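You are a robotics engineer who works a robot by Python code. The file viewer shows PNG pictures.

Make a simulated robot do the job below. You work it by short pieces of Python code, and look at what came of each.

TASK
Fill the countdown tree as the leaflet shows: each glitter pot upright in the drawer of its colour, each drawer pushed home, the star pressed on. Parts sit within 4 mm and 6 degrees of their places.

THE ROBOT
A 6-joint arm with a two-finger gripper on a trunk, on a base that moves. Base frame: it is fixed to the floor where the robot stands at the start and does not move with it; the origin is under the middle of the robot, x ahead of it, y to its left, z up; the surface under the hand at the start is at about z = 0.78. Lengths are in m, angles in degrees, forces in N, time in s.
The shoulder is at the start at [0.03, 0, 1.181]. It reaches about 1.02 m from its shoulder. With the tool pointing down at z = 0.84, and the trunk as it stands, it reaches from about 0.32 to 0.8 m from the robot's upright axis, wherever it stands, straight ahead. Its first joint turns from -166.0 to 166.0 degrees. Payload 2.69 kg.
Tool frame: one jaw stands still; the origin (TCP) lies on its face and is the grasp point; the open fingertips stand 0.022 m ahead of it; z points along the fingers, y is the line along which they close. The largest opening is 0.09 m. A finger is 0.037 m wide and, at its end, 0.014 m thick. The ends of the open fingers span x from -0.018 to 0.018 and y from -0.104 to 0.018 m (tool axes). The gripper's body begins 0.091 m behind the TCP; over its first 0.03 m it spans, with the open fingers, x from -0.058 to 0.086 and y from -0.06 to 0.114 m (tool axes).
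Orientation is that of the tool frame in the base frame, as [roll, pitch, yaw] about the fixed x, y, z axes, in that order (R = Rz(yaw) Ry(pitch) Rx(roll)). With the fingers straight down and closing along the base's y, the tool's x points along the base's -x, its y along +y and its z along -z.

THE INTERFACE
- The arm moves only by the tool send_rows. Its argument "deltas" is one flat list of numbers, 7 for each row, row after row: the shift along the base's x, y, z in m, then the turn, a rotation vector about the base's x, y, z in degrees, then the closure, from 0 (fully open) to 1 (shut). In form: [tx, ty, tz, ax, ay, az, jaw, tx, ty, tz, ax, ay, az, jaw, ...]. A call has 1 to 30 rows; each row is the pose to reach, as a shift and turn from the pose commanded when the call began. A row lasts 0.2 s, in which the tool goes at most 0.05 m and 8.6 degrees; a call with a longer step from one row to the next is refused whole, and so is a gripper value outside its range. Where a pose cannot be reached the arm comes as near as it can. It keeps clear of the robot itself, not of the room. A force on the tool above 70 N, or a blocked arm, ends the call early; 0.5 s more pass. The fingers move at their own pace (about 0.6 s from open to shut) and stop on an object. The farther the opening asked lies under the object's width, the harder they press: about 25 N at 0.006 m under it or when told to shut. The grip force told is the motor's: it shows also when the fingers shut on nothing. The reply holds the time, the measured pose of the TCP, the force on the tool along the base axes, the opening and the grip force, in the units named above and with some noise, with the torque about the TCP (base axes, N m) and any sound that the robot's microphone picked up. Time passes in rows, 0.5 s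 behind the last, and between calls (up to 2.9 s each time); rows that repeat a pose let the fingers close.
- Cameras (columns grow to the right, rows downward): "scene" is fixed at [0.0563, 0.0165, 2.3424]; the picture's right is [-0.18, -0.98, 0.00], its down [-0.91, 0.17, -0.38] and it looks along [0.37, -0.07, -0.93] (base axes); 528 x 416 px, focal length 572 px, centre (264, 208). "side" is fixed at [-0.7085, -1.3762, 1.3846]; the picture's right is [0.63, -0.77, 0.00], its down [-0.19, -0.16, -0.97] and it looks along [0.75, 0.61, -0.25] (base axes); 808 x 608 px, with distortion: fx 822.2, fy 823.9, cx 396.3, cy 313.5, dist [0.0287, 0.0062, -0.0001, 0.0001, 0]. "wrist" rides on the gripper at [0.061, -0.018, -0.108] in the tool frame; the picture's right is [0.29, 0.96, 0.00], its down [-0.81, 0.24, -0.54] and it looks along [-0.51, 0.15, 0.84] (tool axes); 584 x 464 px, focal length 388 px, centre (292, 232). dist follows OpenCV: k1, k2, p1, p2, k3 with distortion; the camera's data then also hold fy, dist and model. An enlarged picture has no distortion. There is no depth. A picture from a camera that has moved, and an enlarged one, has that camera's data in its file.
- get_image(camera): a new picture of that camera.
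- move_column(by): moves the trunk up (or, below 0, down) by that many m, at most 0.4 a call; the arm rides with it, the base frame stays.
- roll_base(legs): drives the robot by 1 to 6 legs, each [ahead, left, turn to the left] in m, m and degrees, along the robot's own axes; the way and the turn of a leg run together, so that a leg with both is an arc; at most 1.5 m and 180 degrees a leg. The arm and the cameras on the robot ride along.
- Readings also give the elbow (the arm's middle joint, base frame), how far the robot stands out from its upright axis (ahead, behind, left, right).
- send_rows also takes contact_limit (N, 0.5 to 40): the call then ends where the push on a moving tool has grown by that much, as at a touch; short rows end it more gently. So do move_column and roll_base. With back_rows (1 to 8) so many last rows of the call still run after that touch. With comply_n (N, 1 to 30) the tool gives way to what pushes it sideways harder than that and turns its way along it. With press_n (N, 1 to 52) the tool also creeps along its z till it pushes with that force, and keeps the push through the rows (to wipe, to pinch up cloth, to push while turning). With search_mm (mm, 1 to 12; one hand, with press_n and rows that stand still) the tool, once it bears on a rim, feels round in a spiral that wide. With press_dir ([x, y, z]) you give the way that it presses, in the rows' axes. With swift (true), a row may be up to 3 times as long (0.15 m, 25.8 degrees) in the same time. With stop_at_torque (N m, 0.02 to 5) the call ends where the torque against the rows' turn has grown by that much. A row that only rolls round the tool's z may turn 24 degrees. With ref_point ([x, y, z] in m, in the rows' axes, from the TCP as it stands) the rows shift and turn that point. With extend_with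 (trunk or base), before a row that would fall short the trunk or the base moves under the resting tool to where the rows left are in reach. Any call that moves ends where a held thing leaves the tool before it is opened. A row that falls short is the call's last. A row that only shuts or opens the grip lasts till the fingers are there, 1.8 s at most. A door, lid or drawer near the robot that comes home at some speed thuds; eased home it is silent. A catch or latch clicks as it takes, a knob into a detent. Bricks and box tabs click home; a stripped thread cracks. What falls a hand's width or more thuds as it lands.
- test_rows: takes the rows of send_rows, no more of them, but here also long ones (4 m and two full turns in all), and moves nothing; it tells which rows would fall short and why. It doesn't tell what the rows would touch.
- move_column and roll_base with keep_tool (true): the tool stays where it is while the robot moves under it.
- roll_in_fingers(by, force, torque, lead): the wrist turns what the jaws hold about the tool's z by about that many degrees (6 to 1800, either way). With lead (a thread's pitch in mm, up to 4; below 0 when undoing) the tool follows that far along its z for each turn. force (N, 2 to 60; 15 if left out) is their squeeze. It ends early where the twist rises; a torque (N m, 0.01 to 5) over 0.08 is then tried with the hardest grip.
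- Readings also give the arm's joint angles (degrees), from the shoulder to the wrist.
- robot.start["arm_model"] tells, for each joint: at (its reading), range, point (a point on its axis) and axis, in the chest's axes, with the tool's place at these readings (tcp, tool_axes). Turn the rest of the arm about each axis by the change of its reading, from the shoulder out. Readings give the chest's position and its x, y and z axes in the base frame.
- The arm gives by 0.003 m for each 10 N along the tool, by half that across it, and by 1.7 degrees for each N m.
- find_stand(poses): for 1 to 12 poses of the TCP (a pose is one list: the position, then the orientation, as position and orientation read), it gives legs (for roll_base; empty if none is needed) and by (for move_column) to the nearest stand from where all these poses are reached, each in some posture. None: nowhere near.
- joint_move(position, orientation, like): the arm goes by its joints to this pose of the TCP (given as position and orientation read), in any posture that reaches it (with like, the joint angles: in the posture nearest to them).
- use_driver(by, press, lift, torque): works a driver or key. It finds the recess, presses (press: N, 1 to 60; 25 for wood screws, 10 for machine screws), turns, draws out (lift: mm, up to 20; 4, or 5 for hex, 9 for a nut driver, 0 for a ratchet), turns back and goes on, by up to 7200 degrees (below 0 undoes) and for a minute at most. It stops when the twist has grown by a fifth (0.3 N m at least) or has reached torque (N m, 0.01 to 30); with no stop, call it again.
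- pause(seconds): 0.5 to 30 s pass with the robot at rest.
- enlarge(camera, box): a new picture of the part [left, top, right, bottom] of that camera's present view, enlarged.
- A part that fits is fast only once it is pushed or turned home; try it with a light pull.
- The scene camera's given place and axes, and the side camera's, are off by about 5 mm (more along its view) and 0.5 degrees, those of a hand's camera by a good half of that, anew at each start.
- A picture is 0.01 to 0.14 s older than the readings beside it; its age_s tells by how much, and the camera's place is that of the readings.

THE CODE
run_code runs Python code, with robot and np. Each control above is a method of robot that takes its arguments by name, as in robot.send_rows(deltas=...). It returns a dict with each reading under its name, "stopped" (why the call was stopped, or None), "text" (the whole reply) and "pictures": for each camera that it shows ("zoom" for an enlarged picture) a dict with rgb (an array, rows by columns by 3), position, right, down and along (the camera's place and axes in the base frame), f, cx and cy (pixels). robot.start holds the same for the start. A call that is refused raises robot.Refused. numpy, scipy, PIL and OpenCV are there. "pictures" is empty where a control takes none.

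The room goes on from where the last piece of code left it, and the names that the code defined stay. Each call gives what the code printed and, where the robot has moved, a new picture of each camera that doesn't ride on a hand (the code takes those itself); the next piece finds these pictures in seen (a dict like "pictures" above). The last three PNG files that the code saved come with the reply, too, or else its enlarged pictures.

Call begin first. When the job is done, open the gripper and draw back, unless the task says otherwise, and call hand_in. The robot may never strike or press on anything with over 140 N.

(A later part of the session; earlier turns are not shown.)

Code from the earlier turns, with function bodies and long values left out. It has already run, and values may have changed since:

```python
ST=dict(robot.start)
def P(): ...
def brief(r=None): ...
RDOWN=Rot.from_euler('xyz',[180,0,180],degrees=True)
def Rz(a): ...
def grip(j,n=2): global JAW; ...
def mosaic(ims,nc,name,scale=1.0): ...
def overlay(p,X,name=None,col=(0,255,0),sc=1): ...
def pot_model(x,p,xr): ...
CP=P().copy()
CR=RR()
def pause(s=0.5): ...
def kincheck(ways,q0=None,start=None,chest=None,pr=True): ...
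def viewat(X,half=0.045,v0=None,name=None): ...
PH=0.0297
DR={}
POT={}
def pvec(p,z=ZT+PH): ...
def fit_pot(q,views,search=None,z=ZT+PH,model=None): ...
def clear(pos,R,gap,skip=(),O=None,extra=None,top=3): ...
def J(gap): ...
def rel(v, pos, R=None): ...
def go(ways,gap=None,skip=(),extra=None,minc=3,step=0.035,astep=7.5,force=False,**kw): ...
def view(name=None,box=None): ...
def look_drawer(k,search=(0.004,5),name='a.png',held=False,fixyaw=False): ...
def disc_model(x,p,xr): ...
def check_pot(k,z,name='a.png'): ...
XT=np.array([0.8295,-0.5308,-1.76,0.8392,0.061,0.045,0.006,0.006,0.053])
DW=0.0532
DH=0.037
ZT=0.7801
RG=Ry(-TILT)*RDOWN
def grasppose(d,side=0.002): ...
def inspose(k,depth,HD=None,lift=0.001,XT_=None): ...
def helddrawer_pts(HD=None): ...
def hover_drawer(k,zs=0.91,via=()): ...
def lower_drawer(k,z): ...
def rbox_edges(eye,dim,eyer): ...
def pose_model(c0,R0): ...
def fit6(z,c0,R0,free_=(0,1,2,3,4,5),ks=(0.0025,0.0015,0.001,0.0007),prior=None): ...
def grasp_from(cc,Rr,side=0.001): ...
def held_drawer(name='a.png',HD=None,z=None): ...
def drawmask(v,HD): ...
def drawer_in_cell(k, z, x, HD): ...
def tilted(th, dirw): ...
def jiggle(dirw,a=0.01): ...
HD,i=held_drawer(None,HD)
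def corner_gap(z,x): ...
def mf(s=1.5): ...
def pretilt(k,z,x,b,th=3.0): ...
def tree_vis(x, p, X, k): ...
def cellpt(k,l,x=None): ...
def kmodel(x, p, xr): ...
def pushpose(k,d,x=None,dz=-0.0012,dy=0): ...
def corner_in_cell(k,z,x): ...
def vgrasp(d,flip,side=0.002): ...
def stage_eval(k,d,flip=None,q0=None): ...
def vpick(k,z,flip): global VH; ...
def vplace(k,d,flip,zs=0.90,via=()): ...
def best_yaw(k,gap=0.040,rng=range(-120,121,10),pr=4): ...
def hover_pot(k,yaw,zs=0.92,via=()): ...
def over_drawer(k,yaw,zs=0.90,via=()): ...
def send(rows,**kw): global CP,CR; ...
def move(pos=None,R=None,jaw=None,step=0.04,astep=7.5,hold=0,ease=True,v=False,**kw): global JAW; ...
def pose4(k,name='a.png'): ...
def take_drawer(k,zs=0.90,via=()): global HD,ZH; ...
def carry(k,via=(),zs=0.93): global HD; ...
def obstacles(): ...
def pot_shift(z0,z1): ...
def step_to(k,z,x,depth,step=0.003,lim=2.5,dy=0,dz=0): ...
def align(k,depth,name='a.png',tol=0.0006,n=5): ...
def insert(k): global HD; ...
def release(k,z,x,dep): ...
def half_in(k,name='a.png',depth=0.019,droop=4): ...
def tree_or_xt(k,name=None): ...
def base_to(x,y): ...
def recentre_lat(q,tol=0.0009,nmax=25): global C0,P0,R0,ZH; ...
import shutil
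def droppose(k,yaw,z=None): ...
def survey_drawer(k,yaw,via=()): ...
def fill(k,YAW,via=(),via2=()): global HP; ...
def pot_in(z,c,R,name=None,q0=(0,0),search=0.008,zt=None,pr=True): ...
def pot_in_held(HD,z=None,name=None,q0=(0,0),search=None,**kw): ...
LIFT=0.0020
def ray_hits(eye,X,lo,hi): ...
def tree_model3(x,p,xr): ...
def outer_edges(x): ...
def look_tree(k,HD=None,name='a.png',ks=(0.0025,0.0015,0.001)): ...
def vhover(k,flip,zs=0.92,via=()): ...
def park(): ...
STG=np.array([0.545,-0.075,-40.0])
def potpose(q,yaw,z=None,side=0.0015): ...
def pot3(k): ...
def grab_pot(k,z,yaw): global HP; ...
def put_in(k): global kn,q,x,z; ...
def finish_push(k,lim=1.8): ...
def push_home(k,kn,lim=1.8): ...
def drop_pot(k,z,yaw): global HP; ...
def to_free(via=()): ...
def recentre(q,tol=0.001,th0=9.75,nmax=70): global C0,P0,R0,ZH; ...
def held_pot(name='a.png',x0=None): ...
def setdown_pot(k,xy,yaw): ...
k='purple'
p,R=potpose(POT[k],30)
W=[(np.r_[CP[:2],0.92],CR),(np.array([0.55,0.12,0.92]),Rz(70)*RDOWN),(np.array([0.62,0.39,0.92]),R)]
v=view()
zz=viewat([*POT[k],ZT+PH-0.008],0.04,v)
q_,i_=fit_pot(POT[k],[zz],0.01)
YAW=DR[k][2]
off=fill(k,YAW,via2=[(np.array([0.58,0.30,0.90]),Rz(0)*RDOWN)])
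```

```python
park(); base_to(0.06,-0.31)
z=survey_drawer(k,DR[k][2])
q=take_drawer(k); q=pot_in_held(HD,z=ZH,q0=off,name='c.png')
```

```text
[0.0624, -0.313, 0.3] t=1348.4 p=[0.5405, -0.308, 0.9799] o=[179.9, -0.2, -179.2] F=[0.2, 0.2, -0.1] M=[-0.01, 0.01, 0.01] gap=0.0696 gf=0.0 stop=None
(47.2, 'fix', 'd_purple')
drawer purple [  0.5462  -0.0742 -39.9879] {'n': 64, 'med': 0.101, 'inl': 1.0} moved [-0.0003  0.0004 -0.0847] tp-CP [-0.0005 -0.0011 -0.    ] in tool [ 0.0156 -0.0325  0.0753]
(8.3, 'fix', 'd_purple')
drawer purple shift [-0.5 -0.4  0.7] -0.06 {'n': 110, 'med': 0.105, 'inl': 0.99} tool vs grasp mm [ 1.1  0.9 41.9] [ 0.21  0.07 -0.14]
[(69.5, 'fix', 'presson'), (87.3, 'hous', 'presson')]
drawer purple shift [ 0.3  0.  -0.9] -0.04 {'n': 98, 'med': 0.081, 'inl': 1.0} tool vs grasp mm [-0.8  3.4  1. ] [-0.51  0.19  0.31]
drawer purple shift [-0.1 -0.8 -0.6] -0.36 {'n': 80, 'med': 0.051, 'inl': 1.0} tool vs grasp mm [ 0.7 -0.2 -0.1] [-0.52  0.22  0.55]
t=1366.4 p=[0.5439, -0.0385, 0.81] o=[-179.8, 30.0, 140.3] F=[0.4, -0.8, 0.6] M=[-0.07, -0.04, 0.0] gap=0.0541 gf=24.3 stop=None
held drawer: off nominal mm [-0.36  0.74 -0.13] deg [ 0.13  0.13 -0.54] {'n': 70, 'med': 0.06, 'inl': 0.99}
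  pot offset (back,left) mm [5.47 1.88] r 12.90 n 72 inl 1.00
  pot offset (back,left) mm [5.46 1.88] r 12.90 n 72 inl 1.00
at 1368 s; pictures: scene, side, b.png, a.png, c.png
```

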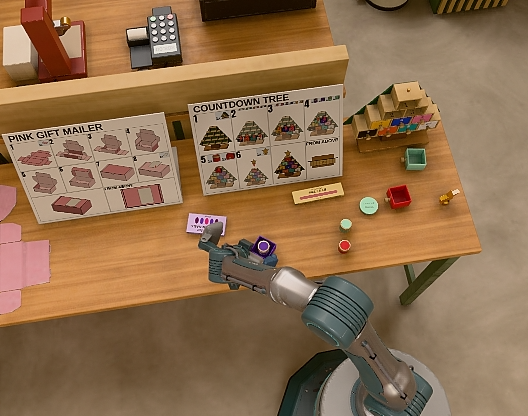

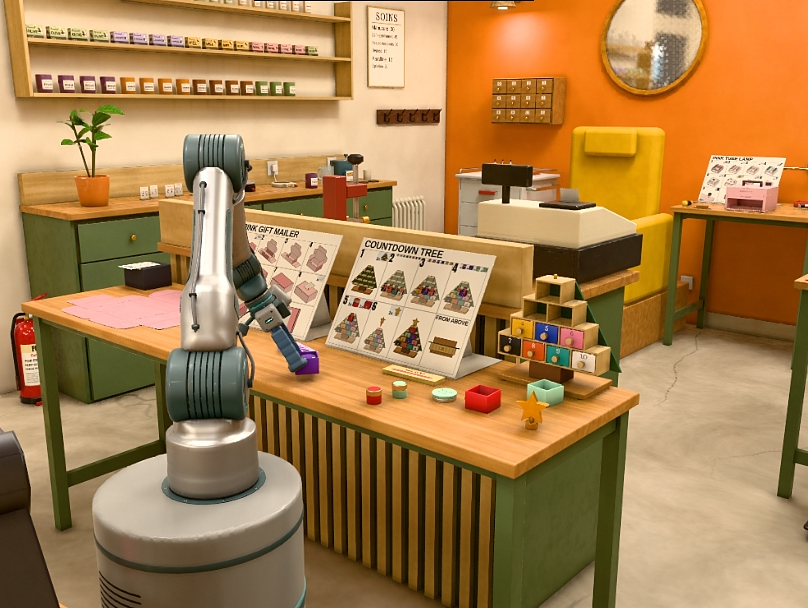

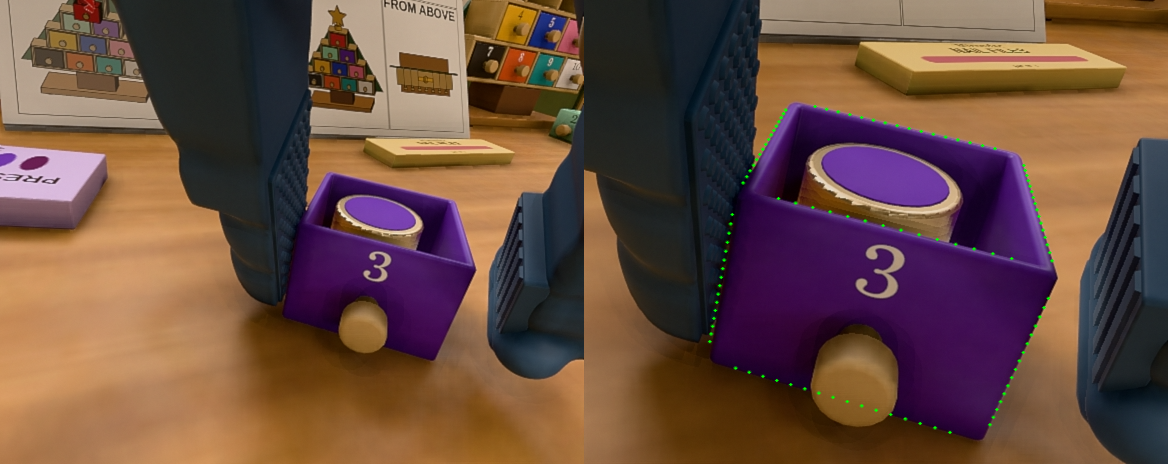

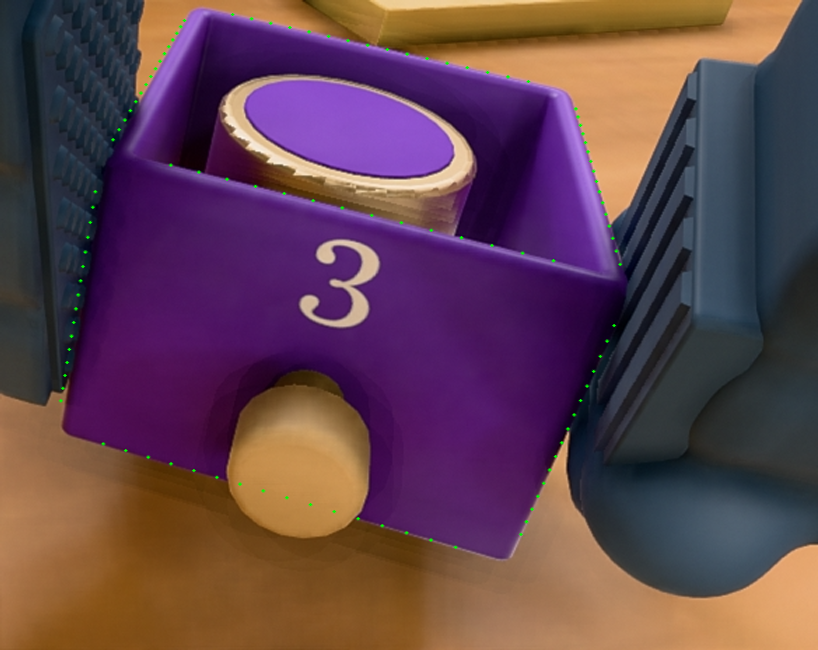

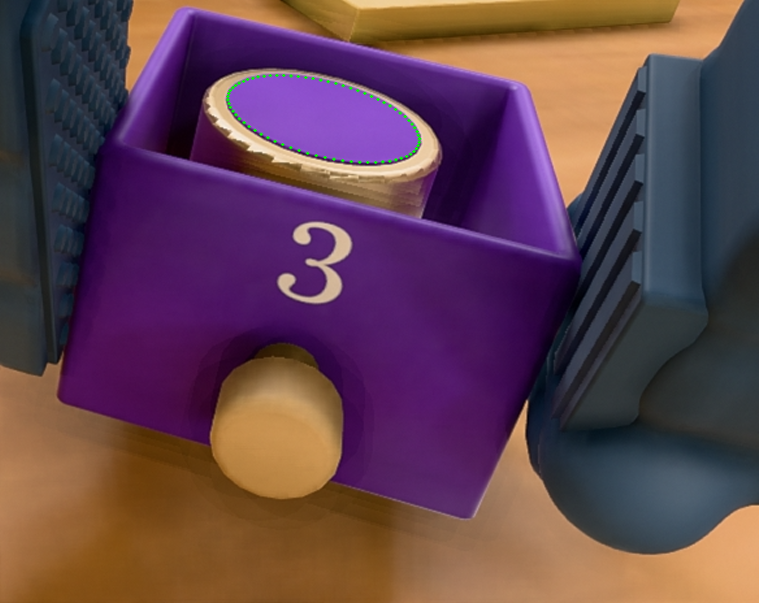

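```python
to_free(via=[(np.array([0.66,-0.30,0.96]),Rz(-12)*RG)])
q=pot_in_held(HD,q0=q)
if np.linalg.norm(q)>0.0012: q=recentre(q)
```

```text
kin [ 0.545 -0.037  0.94 ] [-44.  18.   0. 103. -35.  60. 102.] min j6 49 margin 38 err 0.0000 
   kin [ 0.66 -0.3   0.96] [ -4.  11.   0. 111. -16.  31.  28.] min j6 31 margin 34 err 0.0000 
   kin [ 0.7  -0.57  0.95] [ 28.  24.   0.  93.  22.  38. -41.] min j6 29 margin 36 err 0.0000 
(29.3, 'held', 'table')
  pot offset (back,left) mm [5.35 1.81] r 12.90 n 72 inl 1.00
(5.0,1.7) (4.5,1.5) (1.1,0.5) (1.0,0.4) (-0.0,0.0) th 9.0 amp 0.014
  pot offset (back,left) mm [-0.02  0.06] r 12.90 n 72 inl 1.00
at 1398 s; pictures: scene, side, c.png
```

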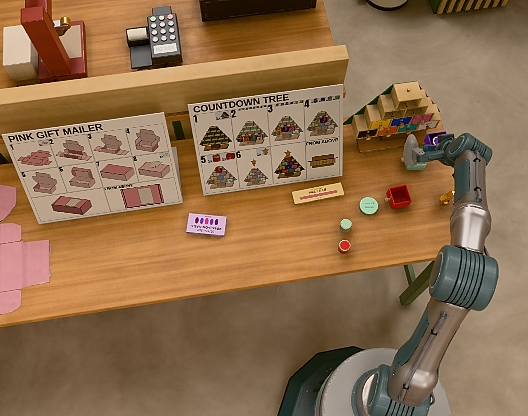

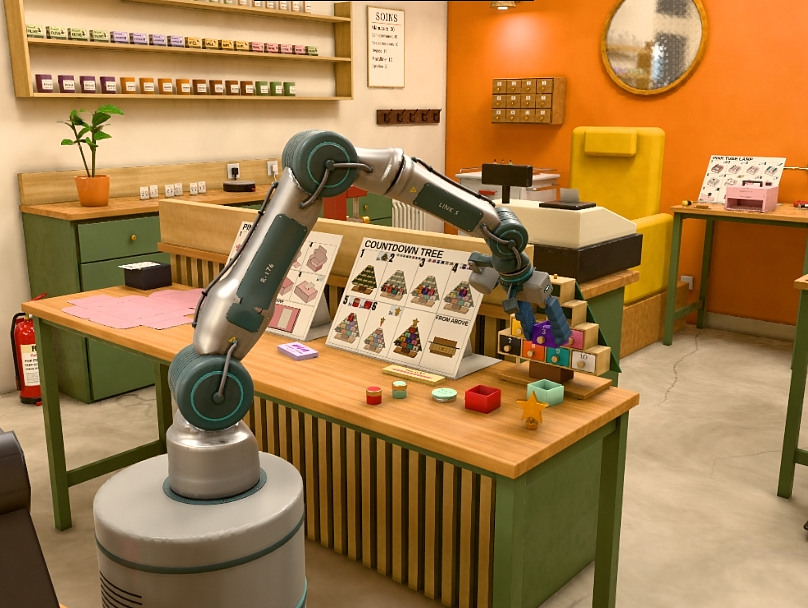

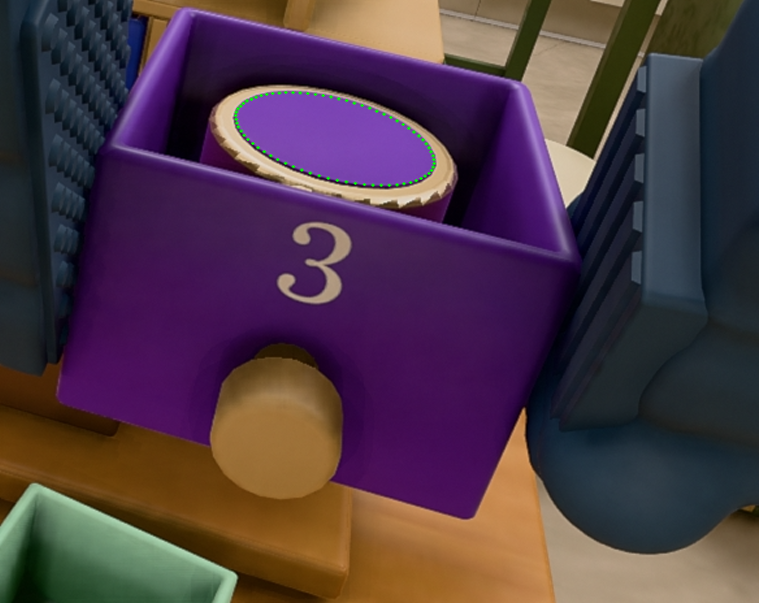

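```python
q=carry(k)
p,R=inspose(k,-0.006,HD,LIFT)
print(go([(p+Rz(XT[2]).apply([-0.025,0,0.004]),R),(p,R)],extra=helddrawer_pts(HD),step=0.008,astep=2,minc=2))
z,x,inf=look_tree(k,HD); b,a=drawer_in_cell(k,z,x,HD)
```

```text
   kin [ 0.7   -0.57   0.982] [ 28.  22.   0.  91.  19.  41. -38.] min j6 39 margin 54 err 0.0000 
   kin [ 0.729 -0.533  0.982] [ 23.  24.   0.  88.  16.  41. -31.] min j6 41 margin 57 err 0.0000 
(50.0, 'held', 'tree2')
  pot offset (back,left) mm [-0.02  0.05] r 12.90 n 72 inl 1.00
(6.0, 'held', 'tree2')
tree vs XT mm [ 1.7  0.3 -0.7] yaw -0.55 {'n': 152, 'med': 0.126, 'inl': 0.93} tp-CP [ 0.  -1.1 -1.6]
  back face in cell mm [-7.33 -1.69 -0.  ] deg [0.07 0.05 0.43]
at 1404 s; pictures: scene, side, a.png
```

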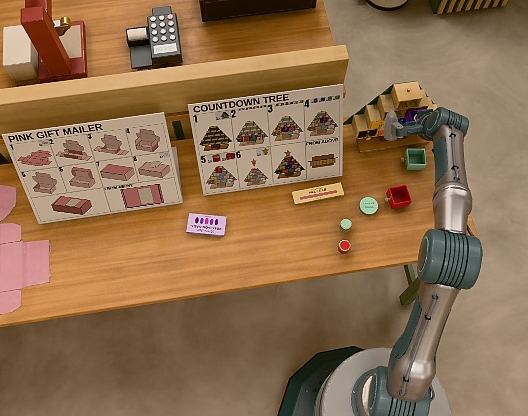

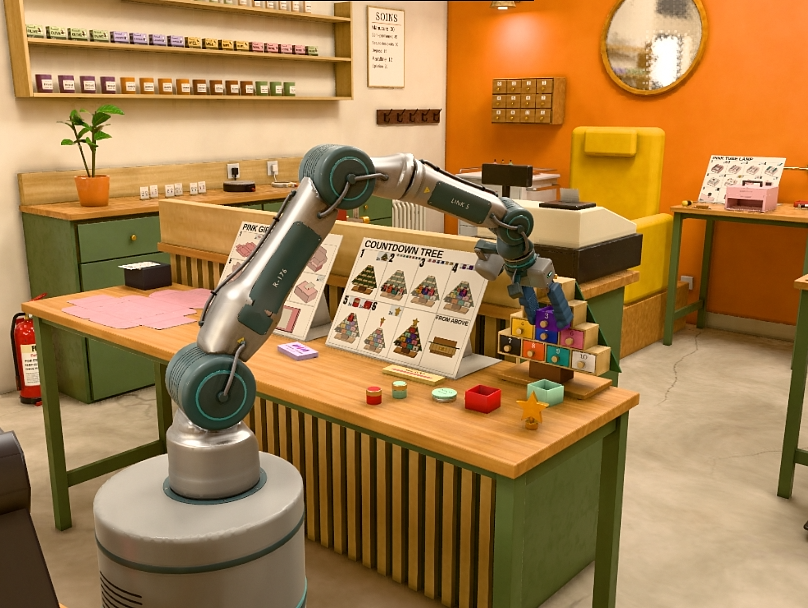

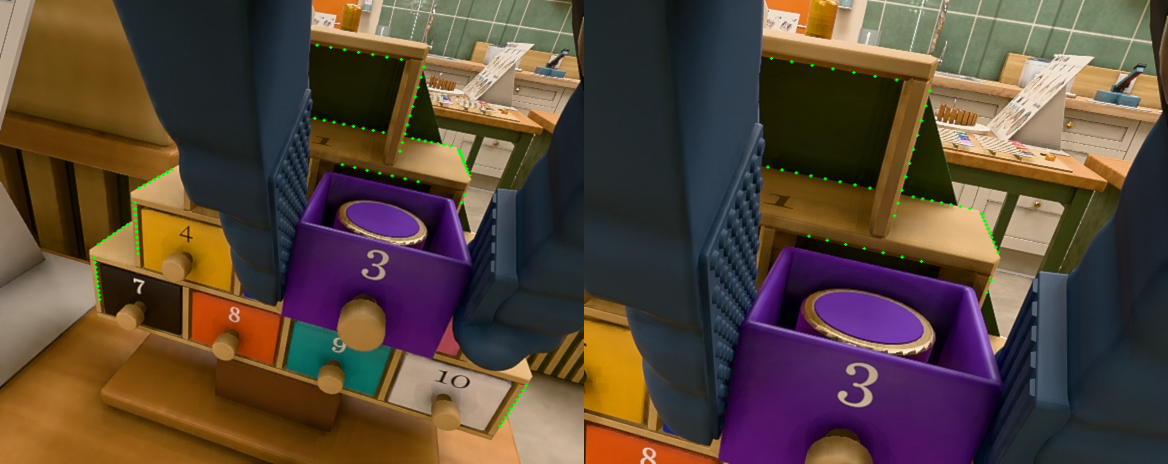

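```python
z,x,dep=insert(k)
z,x,kn,q=release(k,z,x,dep); shutil.copy('a.png','c.png')
assert np.linalg.norm(q)<0.0025
push_home(k,kn,lim=1.6)
```

```text
(6.0, 'held', 'tree2')
  pot shift since the grasp mm [0. 0.] score 0.98
tree vs XT mm [ 1.8  0.9 -1.2] yaw -0.53 {'n': 152, 'med': 0.133, 'inl': 0.92} tp-CP [ 0.4  0.1 -2.1]
  back face in cell mm [-7.21 -0.97  0.  ] deg [0.1  0.14 0.4 ]
tree vs XT mm [2.2 0.2 0.1] yaw -0.55 {'n': 154, 'med': 0.138, 'inl': 0.92} tp-CP [ 0.1 -0.4 -1.2]
  back face in cell mm [-4.47  0.49  0.64] deg [ 0.09 -0.01  0.41]
STOP: stopped in row 5: the force on the tool changed by as much a
tree vs XT mm [0.6 0.7 0.7] yaw -0.53 {'n': 142, 'med': 0.124, 'inl': 0.92} tp-CP [ 0.1  0.1 -0. ]
  back face in cell mm [-1.49 -0.17  1.18] deg [0.14 0.06 0.36]
  mean force [0.13, 0.2, -0.31]
  retry with 0.00010236315773459846 9.500000000000003e-05
tree vs XT mm [1.4 0.2 0.3] yaw -0.45 {'n': 146, 'med': 0.128, 'inl': 0.92} tp-CP [ 0.1  0.1 -0.4]
  back face in cell mm [-5.24  0.32  1.14] deg [0.17 0.03 0.3 ]
tree vs XT mm [-0.9 -0.9 -0.3] yaw 0.11 {'n': 157, 'med': 0.078, 'inl': 0.99} tp-CP [ 0.1 -1.3 -0.6]
  back face in cell mm [10.1   0.07  1.48] deg [ 0.07  0.09 -0.28]
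  mean force [0.04, 0.03, -0.53]
  finger corner to face mm -13.3
  final depth 20.9 [(2.6, 'fix', 'tree2'), (9.0, 'mov', 'tree2'), (10.2, 'fix', 'tree3')]
tree vs XT mm [ 0.8 -0.9  0.4] yaw 0.30 {'n': 157, 'med': 0.081, 'inl': 0.99} tp-CP [ 2.4 -1.6 -0.4]
  back face in cell mm [21.37  0.05  0.64] deg [ 0.12 -0.09 -0.38]
  finger corner to face mm -2.0
  mean force [0.05, -0.03, -0.53]
(39.7, 'fix', 'tk21')
tree vs XT mm [ 0.7 -0.  -0.6] yaw -0.05 {'n': 213, 'med': 0.082, 'inl': 0.86} tp-CP [ 2.1 -1.3 -1.7]
  half in: knob face mm [-47.9  -0.8  -1.7] deg [ 0.  -3.4  0.5] {'n': 80, 'med': 0.075, 'inl': 0.99}
  pot offset mm [0.2 0.1] {'n': 60, 'med': 0.04, 'inl': 1.0}
(44.6, 'fix', 'tk21')
tree vs XT mm [-0.6  0.4  1.2] yaw 0.11 {'n': 103, 'med': 0.075, 'inl': 1.0} tp-CP [1.3 0.5 0.1]
  corner vs knob axis mm [-58.    0.3  -5.1]
tree vs XT mm [0.8 0.5 0. ] yaw 0.22 {'n': 103, 'med': 0.087, 'inl': 1.0} tp-CP [ 2.6  0.2 -0.6]
  corner vs knob axis mm [-32.   -0.3   2. ]
tree vs XT mm [ 0.9 -0.5 -0.2] yaw -0.46 {'n': 115, 'med': 0.104, 'inl': 0.78} tp-CP [ 0.4 -1.3 -1. ]
  (using XT)
  corner vs knob axis mm [-19.3  -1.1   0.5]
STOP: stopped in row 13: the force on the tool changed by as much 
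t=1447.1 p=[0.7874, -0.5639, 0.955] o=[-179.9, 30.0, 178.6] F=[-2.7, 0.7, 2.0] M=[0.04, 0.0, -0.01] gap=0.0135 gf=0.1 stop=stopped in row 13: the force on the tool changed by as much as was asked; the commanded pose now lies on the row's line, as far along as the tool got
tree vs XT mm [1.7 0.1 0.6] yaw -0.46 {'n': 123, 'med': 0.105, 'inl': 0.79} tp-CP [-0.  0.  0.]
  (using XT)
  corner vs knob axis mm [-13.3   0.3   0.5]
  mean force [-2.12, 0.53, 0.79]
tree vs XT mm [ 0.1  0.2 -0.5] yaw 0.01 {'n': 243, 'med': 0.091, 'inl': 0.94} tp-CP [-0.4 -1.5 -0.7]
felt the back: True
at 1454 s; pictures: scene, side, b.png, c.png, a.png
```

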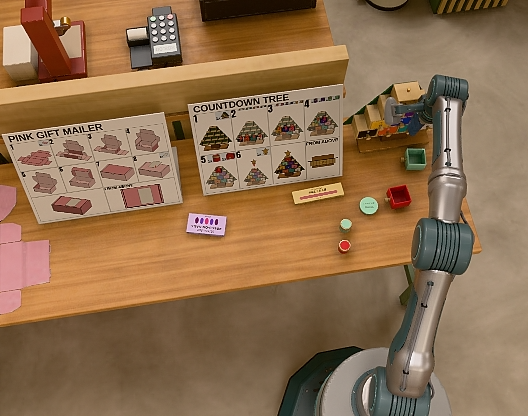

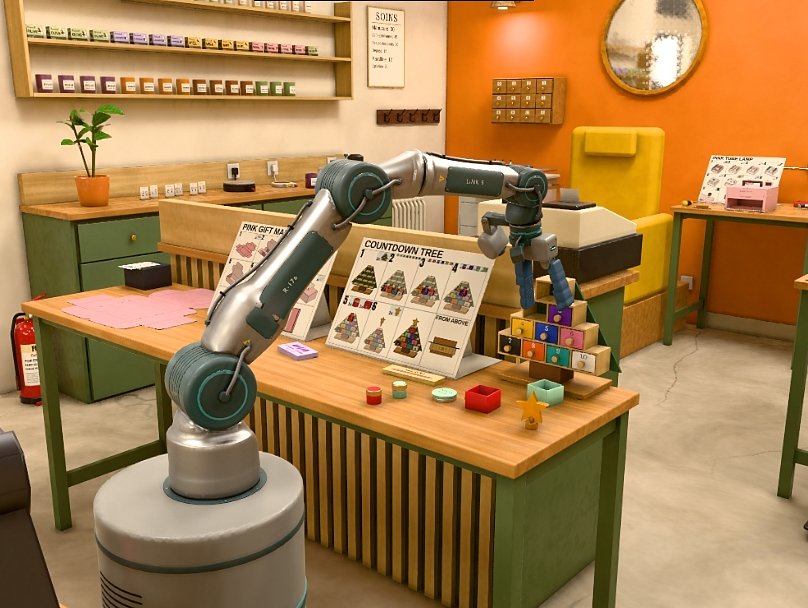

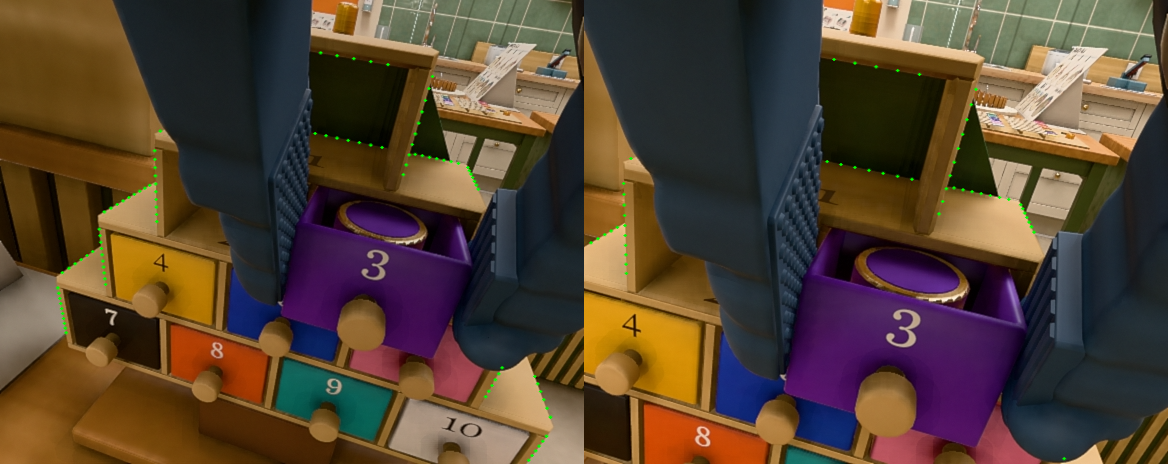

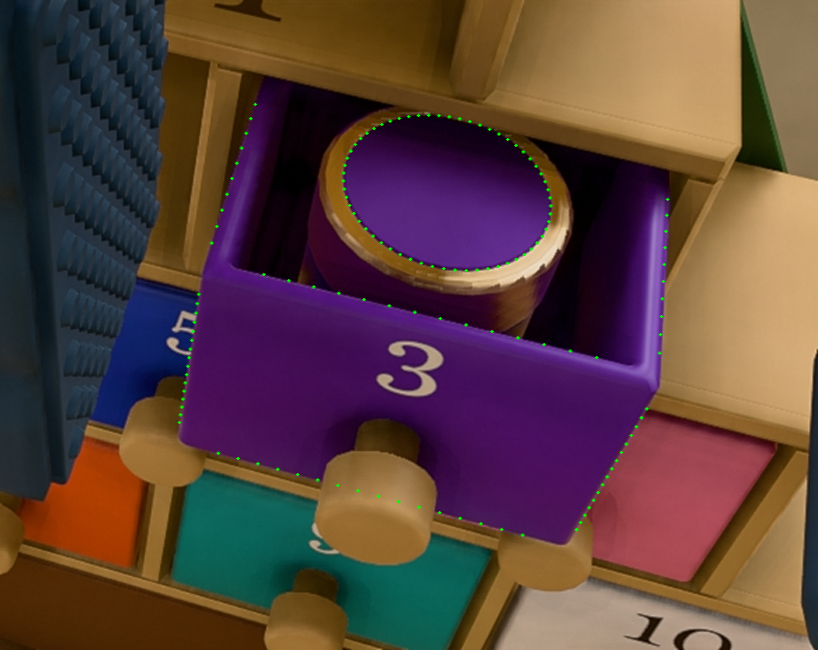

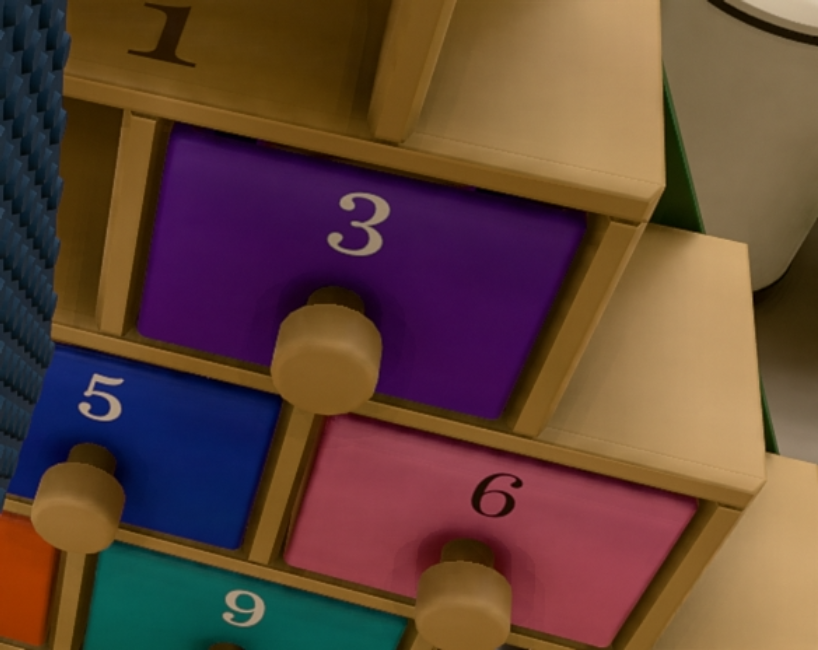

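```python
k='mint'
for flip in (False,True):
    p,R=vgrasp(DR[k],flip)
    for h in (0,0.045,0.11):
        print(flip,h,clear(p+[0,0,h],R,0.064,skip=('d_'+k,'k_'+k,'table'),top=4))
    kincheck([(np.array([0.66,-0.55,0.96]),R),(np.r_[p[:2],0.92],R),(p,R)])
for d in ([0.52,-0.525,55],[0.545,-0.075,-40],[0.56,-0.15,-40],[0.53,-0.45,50]):
    print(d,[stage_eval(k,d,f) for f in (False,True)])
print(ST['robot x, y, heading'])
```

```text
False 0 [(-24.2, 'hous', 'tree1'), (-23.0, 'hous', 'tree2'), (-2.9, 'hous', 'treeback'), (-1.0, 'body', 'tk21')]
False 0.045 [(-24.2, 'hous', 'tree2'), (-23.0, 'hous', 'tree3'), (-2.9, 'hous', 'treeback'), (-1.0, 'body', 'tk21')]
False 0.11 [(-16.0, 'hous', 'tree3'), (-2.5, 'hous', 'treeback'), (10.8, 'fix', 'tk21'), (14.3, 'body', 'tree3')]
   kin [ 0.66 -0.55  0.96] [23. 31.  0. 75. -0. 74. 77.] min j6 71 margin 41 err 0.0000 
   kin [ 0.778 -0.582  0.92 ] [22. 57.  0. 34. -0. 89. 78.] min j6 75 margin 26 err 0.0000 
   kin [ 0.778 -0.582  0.811] [22. 58.  0. 48. -0. 74. 79.] min j6 74 margin 28 err 0.0000 
True 0 [(6.2, 'mov', 'treebase'), (8.8, 'mov', 'tk02'), (17.0, 'mov', 'tk03'), (18.4, 'mov', 'tree0')]
True 0.045 [(2.1, 'mov', 'tk02'), (8.4, 'mov', 'tk03'), (10.9, 'mov', 'tk12'), (12.2, 'mov', 'tree0')]
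True 0.11 [(2.7, 'mov', 'tk21'), (12.2, 'mov', 'tree1'), (12.2, 'mov', 'tree2'), (13.2, 'mov', 'tk12')]
   kin [ 0.66 -0.55  0.96] [  23.   31.    0.   74.   -0.   74. -103.] min j6 72 margin 40 err 0.0000 
   kin [ 0.721 -0.572  0.92 ] [  23.   43.    0.   60.   -0.   77. -102.] min j6 74 margin 38 err 0.0000 
   kin [ 0.721 -0.572  0.811] [  23.   48.    0.   68.   -0.   64. -102.] min j6 64 margin 40 err 0.0000 
[0.52, -0.525, 55] [((26.6, 'mov', 'star'), (26.9, 'mov', 'star'), array([  44.,   23.,    0.,  120.,   40.,   50., -129.]), 1.0088650869007124e-06), ((26.6, 'mov', 'star'), (31.0, 'hous', 'star'), array([  44.,   23.,    0.,  120.,   40.,   50., -129.]), 1.0088650869007124e-06)]
[0.545, -0.075, -40] [((71.5, 'fix', 'presson'), (73.5, 'fix', 'presson'), array([-44.,  28.,   0., 110., -43.,  47., 116.]), 3.365215517850383e-07), ((71.5, 'fix', 'presson'), (52.6, 'mov', 'presson'), array([-44.,  28.,   0., 110., -43.,  47., 116.]), 3.365215517850383e-07)]
[0.56, -0.15, -40] [((67.3, 'hous', 'presson'), (77.0, 'mov', 'p_red'), array([-36.,  25.,   0., 117., -48.,  41., 114.]), 1.501101559879654e-09), ((67.3, 'hous', 'presson'), (83.3, 'hous', 'p_red'), array([-36.,  25.,   0., 117., -48.,  41., 114.]), 1.501101559879654e-09)]
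[0.53, -0.45, 50] [((39.6, 'mov', 'd_red'), (19.5, 'mov', 'd_red'), array([  35.,   17.,    0.,  130.,   49.,   41., -125.]), 3.7195484068235464e-08), ((39.6, 'mov', 'd_red'), (31.2, 'hous', 'star'), array([  35.,   17.,    0.,  130.,   49.,   41., -125.]), 3.7195484068235464e-08)]
[0.0624, -0.3127, 0.3]
at 1454 s; pictures: none, as the robot has not moved
```

```python
p,R=vgrasp(DR[k],True); SK=('d_'+k,'k_'+k,'table')
for gp in (0.060,0.063):
  for sx in (0,0.003,0.006,0.009):
    print(gp,sx,[clear(p+R.apply([sx,0,0])+[0,0,h],R,gp,skip=SK,top=1)[0][::2] for h in (0,0.012,0.024,0.036)])
print(obstacles()['treebase'])
```

```text
0.06 0 [(8.0, 'treebase'), (8.1, 'tk02'), (5.1, 'tk02'), (2.4, 'tk02')]
0.06 0.003 [(8.3, 'treebase'), (9.2, 'tk02'), (6.8, 'tk02'), (5.1, 'tk02')]
0.06 0.006 [(8.7, 'treebase'), (11.1, 'tk02'), (9.2, 'tk02'), (7.6, 'tk03')]
0.06 0.009 [(9.1, 'treebase'), (13.4, 'tk02'), (11.0, 'tk03'), (7.6, 'tk03')]
0.063 0 [(6.4, 'treebase'), (5.9, 'tk02'), (3.0, 'tk02'), (1.9, 'tk02')]
0.063 0.003 [(6.6, 'treebase'), (7.4, 'tk02'), (5.4, 'tk02'), (4.9, 'tk02')]
0.063 0.006 [(6.9, 'treebase'), (9.6, 'tk02'), (8.1, 'tk03'), (4.7, 'tk03')]
0.063 0.009 [(7.2, 'treebase'), (12.0, 'tk03'), (8.0, 'tk03'), (4.5, 'tk03')]
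(array([ 0.8698, -0.5318,  0.7881]), array([0.062, 0.108, 0.009]), array([[ 0.9996,  0.0283,  0.    ],
       [-0.0283,  0.9996, -0.    ],
       [-0.    ,  0.    ,  1.    ]]))
at 1454 s; pictures: none, as the robot has not moved
```

```python
SX=0.005
def vg2(d,side=0.002):
    p,R=vgrasp(d,True,side); return p+R.apply([SX,0,0]),R
p,R=vg2(DR[k])
W=[(np.array([0.67,-0.55,1.0]),CR),(np.array([0.66,-0.56,0.96]),R),(p+[-0.035,0,0.11],R),(p+[-0.035,0,0.04],R)]
kincheck(W); print(go(W,gap=0.061,step=0.025))
z=look_drawer(k)
p,R=vg2(DR[k]); print(go([(p+[0,0,0.036],R)],step=0.008,contact_limit=2.5))
z=look_drawer(k,name='b.png')
```

```text
kin [ 0.67 -0.55  1.  ] [ 24.  25.   0.  80.   5.  65. -24.] min j6 65 margin 45 err 0.0000 
   kin [ 0.66 -0.56  0.96] [  24.   32.    0.   73.   -0.   75. -104.] min j6 65 margin 40 err 0.0000 
   kin [ 0.686 -0.577  0.921] [  24.   38.    0.   69.   -0.   73. -104.] min j6 73 margin 41 err 0.0000 
   kin [ 0.686 -0.577  0.851] [  24.   41.    0.   75.   -0.   64. -104.] min j6 64 margin 44 err 0.0000 
(21.4, 'mov', 'd_mint')
drawer mint [   0.7498   -0.5744 -101.1659] {'n': 84, 'med': 0.065, 'inl': 1.0} moved [ 0.0003  0.0028 -1.2184] tp-CP [-0.0001  0.0034 -0.0001] in tool [-0.0102 -0.0636  0.0339]
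(5.4, 'mov', 'tk02')
drawer mint [   0.7498   -0.5764 -101.1317] {'n': 92, 'med': 0.035, 'inl': 1.0} moved [-0.0001 -0.002   0.0342] tp-CP [-0.0015  0.0001 -0.0005] in tool [-0.0029 -0.0306  0.0294]
at 1465 s; pictures: scene, side, a.png, b.png
```

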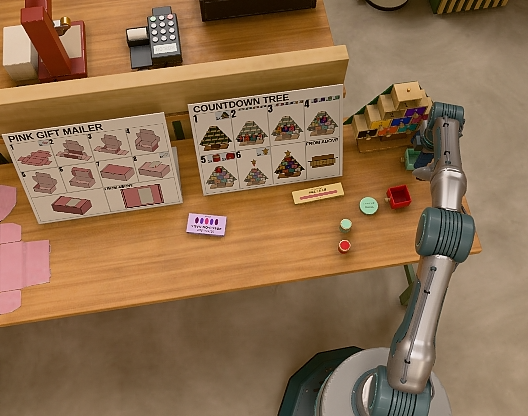

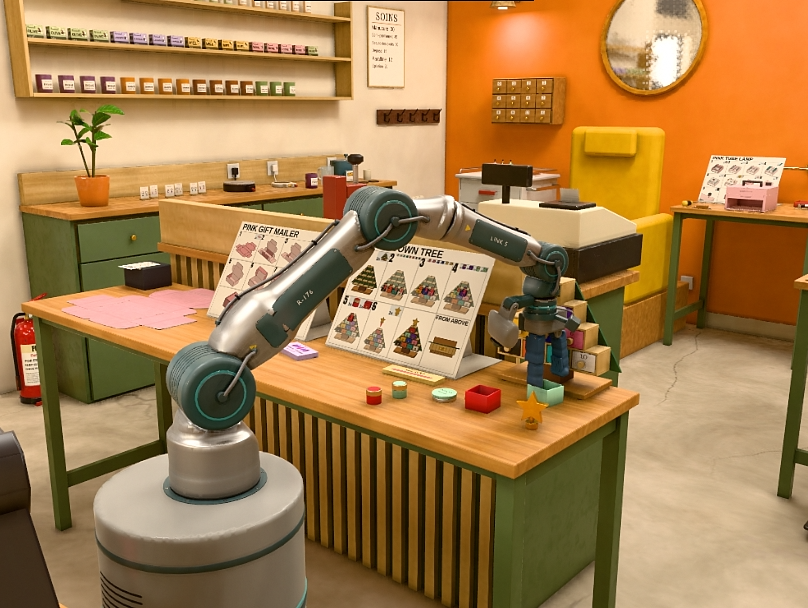

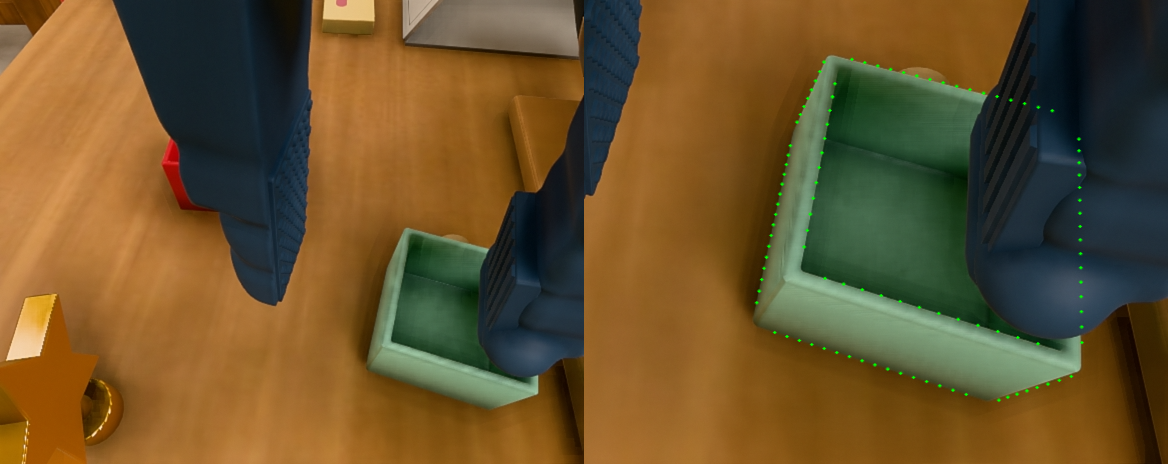

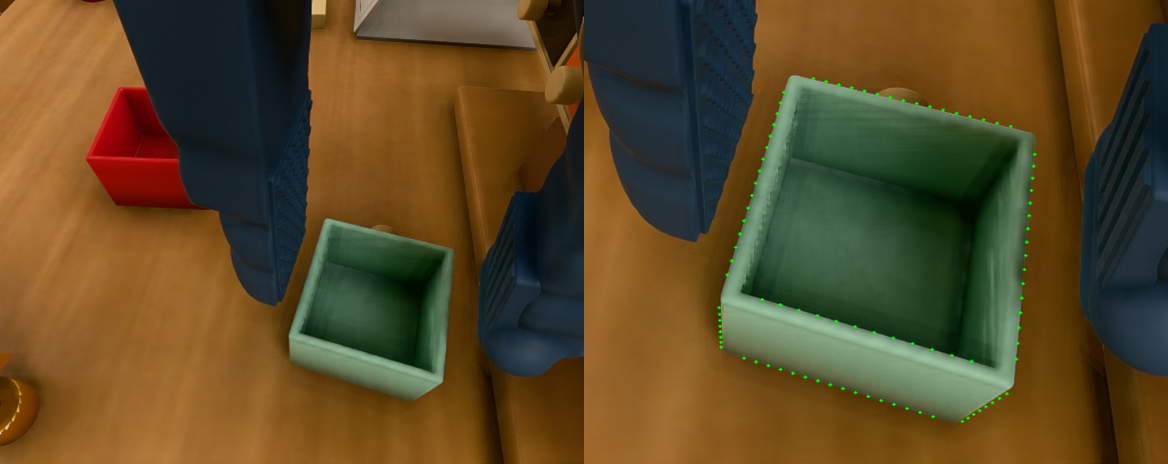

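```python
p,R=vg2(DR[k],0.003)
move(rel(z,p),R,step=0.005,contact_limit=2.5)
if ST['stopped']: raise RuntimeError('touched')
z=look_drawer(k,(0.002,2.5),name='b.png'); p,R=vg2(DR[k],0.001)
if np.linalg.norm(p-z['tp'])>0.0015: move(rel(z,p),R,step=0.002,contact_limit=2.5)
for g in (0.058,0.055,0.052,0.048): grip(J(g),1)
grip(J(0.048),2); print(brief())
if not(0.050<ST['finger_gap']<0.060 and ST['grasp_force']>10): raise RuntimeError('grip odd')
DR.pop(k); move(CP+[0,0,0.014],step=0.005)
VH=(np.array([-SX,-DW/2,0.031-DH]),(Rz(180)*RDOWN).inv())
print(go([(CP+[-0.025,0,0.004],CR),(CP+[-0.035,0,0.085],CR)],extra=helddrawer_pts(VH),step=0.012))
p,R=vg2(STG,0)
W=[(np.array([0.60,-0.35,0.92]),Rz(105)*RDOWN),(np.r_[p[:2],0.90],R),(p+[0,0,0.008],R)]
kincheck(W); print(go(W,extra=helddrawer_pts(VH),step=0.025,astep=7))
move(CP+[0,0,-0.012],step=0.0015,ease=False,contact_limit=2.0,v=True)
if not ST['stopped']: print('no touch felt')
grip(J(0.059),2); grip(J(0.064),1)
move(CP+R.apply([0,0.0025,0]),step=0.002); DR[k]=np.array(STG,float)
move(CP+[0,0,0.05],step=0.008)
z=look_drawer(k,(0.004,5))
```

```text
drawer mint [   0.7501   -0.576  -101.1695] {'n': 78, 'med': 0.061, 'inl': 1.0} moved [ 0.0003  0.0004 -0.0378] tp-CP [-0.0007  0.0002  0.0017] in tool [-0.0051 -0.0291 -0.0039]
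t=1471.9 p=[0.7227, -0.5757, 0.8091] o=[-179.9, 0.0, -101.0] F=[-0.2, -0.8, 1.8] M=[0.04, -0.04, -0.02] gap=0.0535 gf=23.3 stop=None
(14.3, 'held', 'table')
   kin [ 0.6  -0.35  0.92] [   4.   18.    0.  101.   -0.   60. -109.] min j6 60 margin 45 err 0.0000 
   kin [ 0.532 -0.099  0.9  ] [ -26.   17.    0.  107.   -0.   56. -114.] min j6 56 margin 39 err 0.0000 
   kin [ 0.532 -0.099  0.819] [ -26.   23.    0.  112.   -0.   45. -114.] min j6 45 margin 35 err 0.0000 
(8.0, 'held', 'table')
STOP: stopped in row 9: the force on the tool changed by as much a
t=1488.0 p=[0.5307, -0.0999, 0.8098] o=[-179.9, 0.1, -40.0] F=[-0.1, 0.3, 0.8] M=[0.0, 0.04, -0.01] gap=0.0535 gf=23.3 stop=stopped in row 9: the force on the tool changed by as much as was asked; the commanded pose now lies on the row's line, as far along as the tool got
drawer mint [  0.5445  -0.0754 -39.9442] {'n': 92, 'med': 0.082, 'inl': 1.0} moved [-0.0005 -0.0004  0.0558] tp-CP [ 0.0003 -0.0017 -0.0011] in tool [-0.0049 -0.0306  0.0429]
at 1493 s; pictures: scene, side, b.png, a.png
```

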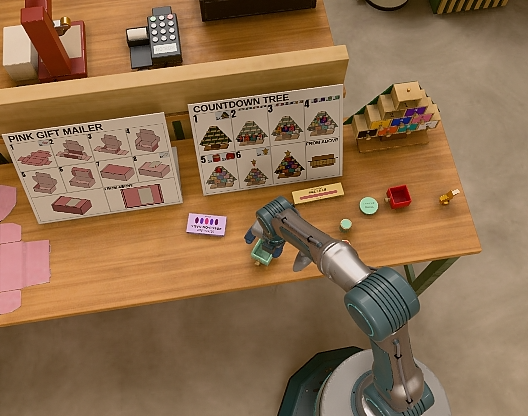

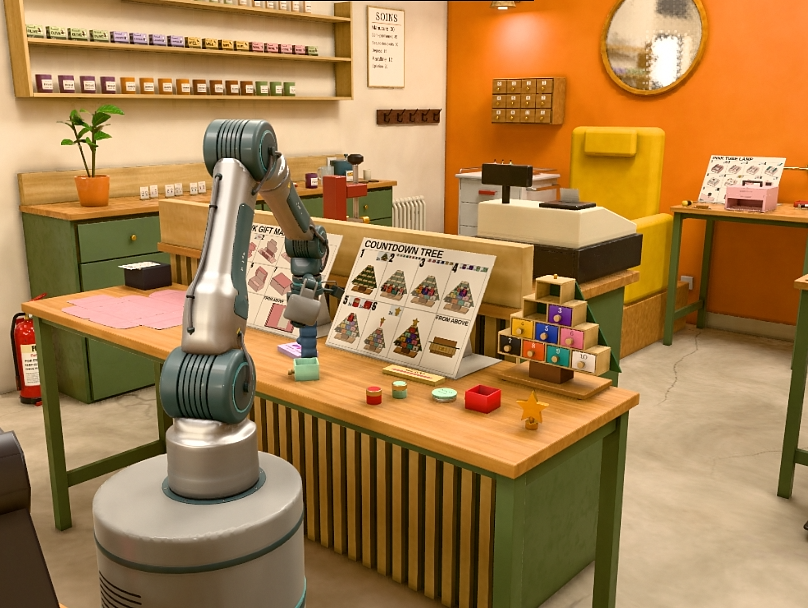

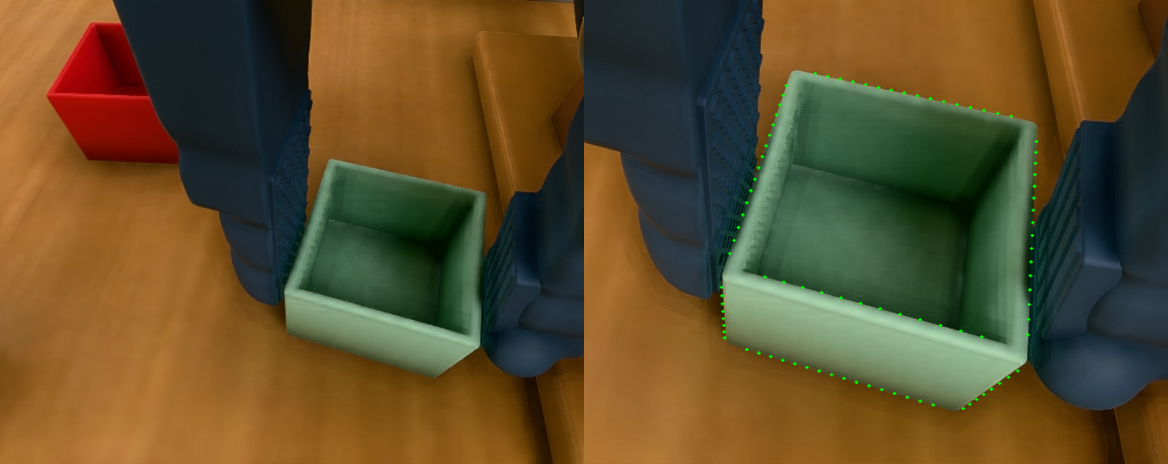

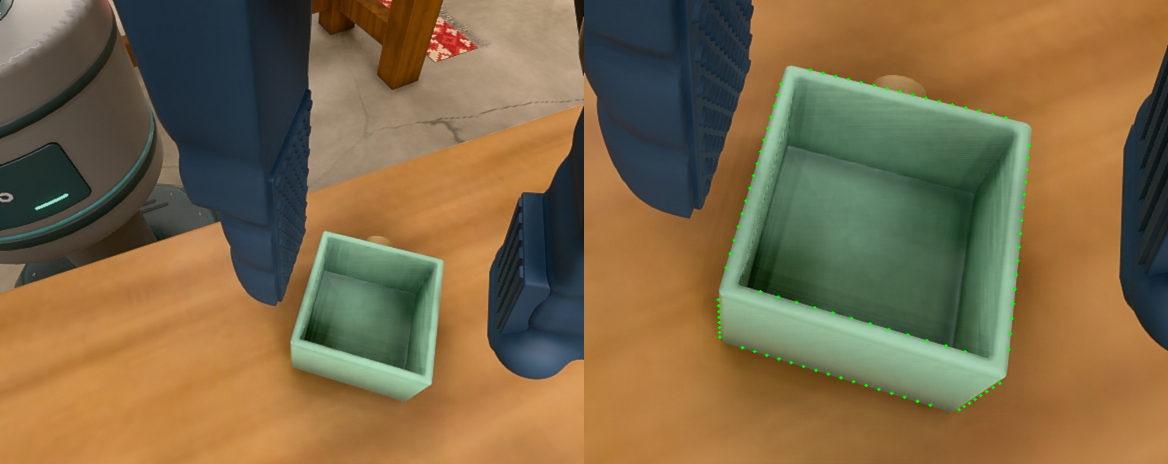

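```python
YAW=DR[k][2]
off=fill(k,YAW,via=[(np.array([0.56,-0.20,0.92]),Rz(60)*RDOWN)])
```

```text
-10 (20.6, 'mov', 'balm')
(14.1, 'fix', 'p_mint')
pot mint [ 0.582  -0.3202] {'n': 82, 'med': 0.1, 'inl': 0.99} moved [-0.0008  0.0016] tp-CP [ 0.0001 -0.0004 -0.0006] in tool [ 0.0011 -0.0156  0.0353]
pot mint [ 0.5815 -0.3199] {'n': 80, 'med': 0.256, 'inl': 0.95} moved [-0.0005  0.0003] tp-CP [ 0.0016  0.0001 -0.0026] in tool [ 0.0019 -0.0183 -0.    ]
   free-height fit in tool [ 0.0011 -0.0184  0.0016] {'n': 81, 'med': 0.057, 'inl': 1.0}
t=1508.3 p=[0.5854, -0.3032, 0.8103] o=[179.8, -0.6, 170.0] F=[-0.1, 0.2, -0.2] M=[0.0, -0.01, 0.02] gap=0.0315 gf=14.1 stop=None
held pot [ 0.0006 -0.0145 -0.0001  5.902  -0.3635] {'n': 70, 'med': 0.063, 'inl': 1.0}
(15.8, 'held', 'd_mint')
drawer mint [  0.5455  -0.0742 -39.9442] {'n': 52, 'med': 0.068, 'inl': 0.92} moved [0.001  0.0013 0.    ] tp-CP [-0.0007 -0.0008 -0.0019] in tool [ 0.0004 -0.0136  0.0434]
held pot [ 0.0005 -0.0145 -0.      5.7624 -0.2108] {'n': 70, 'med': 0.059, 'inl': 1.0}
Traceback (most recent call last):
  File "code111", line 2, in <module>
    off=fill(k,YAW,via=[(np.array([0.56,-0.20,0.92]),Rz(60)*RDOWN)])
  File "code74", line 12, in fill
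    z=over_drawer(k,YAW,via=via2); return drop_pot(k,z,YAW)
                                          ~~~~~~~~^^^^^^^^^
  File "code87", line 5, in drop_pot
    if abs(HP[2]-0.002)>0.0025 or np.abs(HP[3:]).max()>3: raise RuntimeError('pot slipped')
                                                          ^^^^^^^^^^^^^^^^^^^^^^^^^^^^^^^^^
RuntimeError: pot slipped
at 1516 s; pictures: scene, side, a.png, b.png
```

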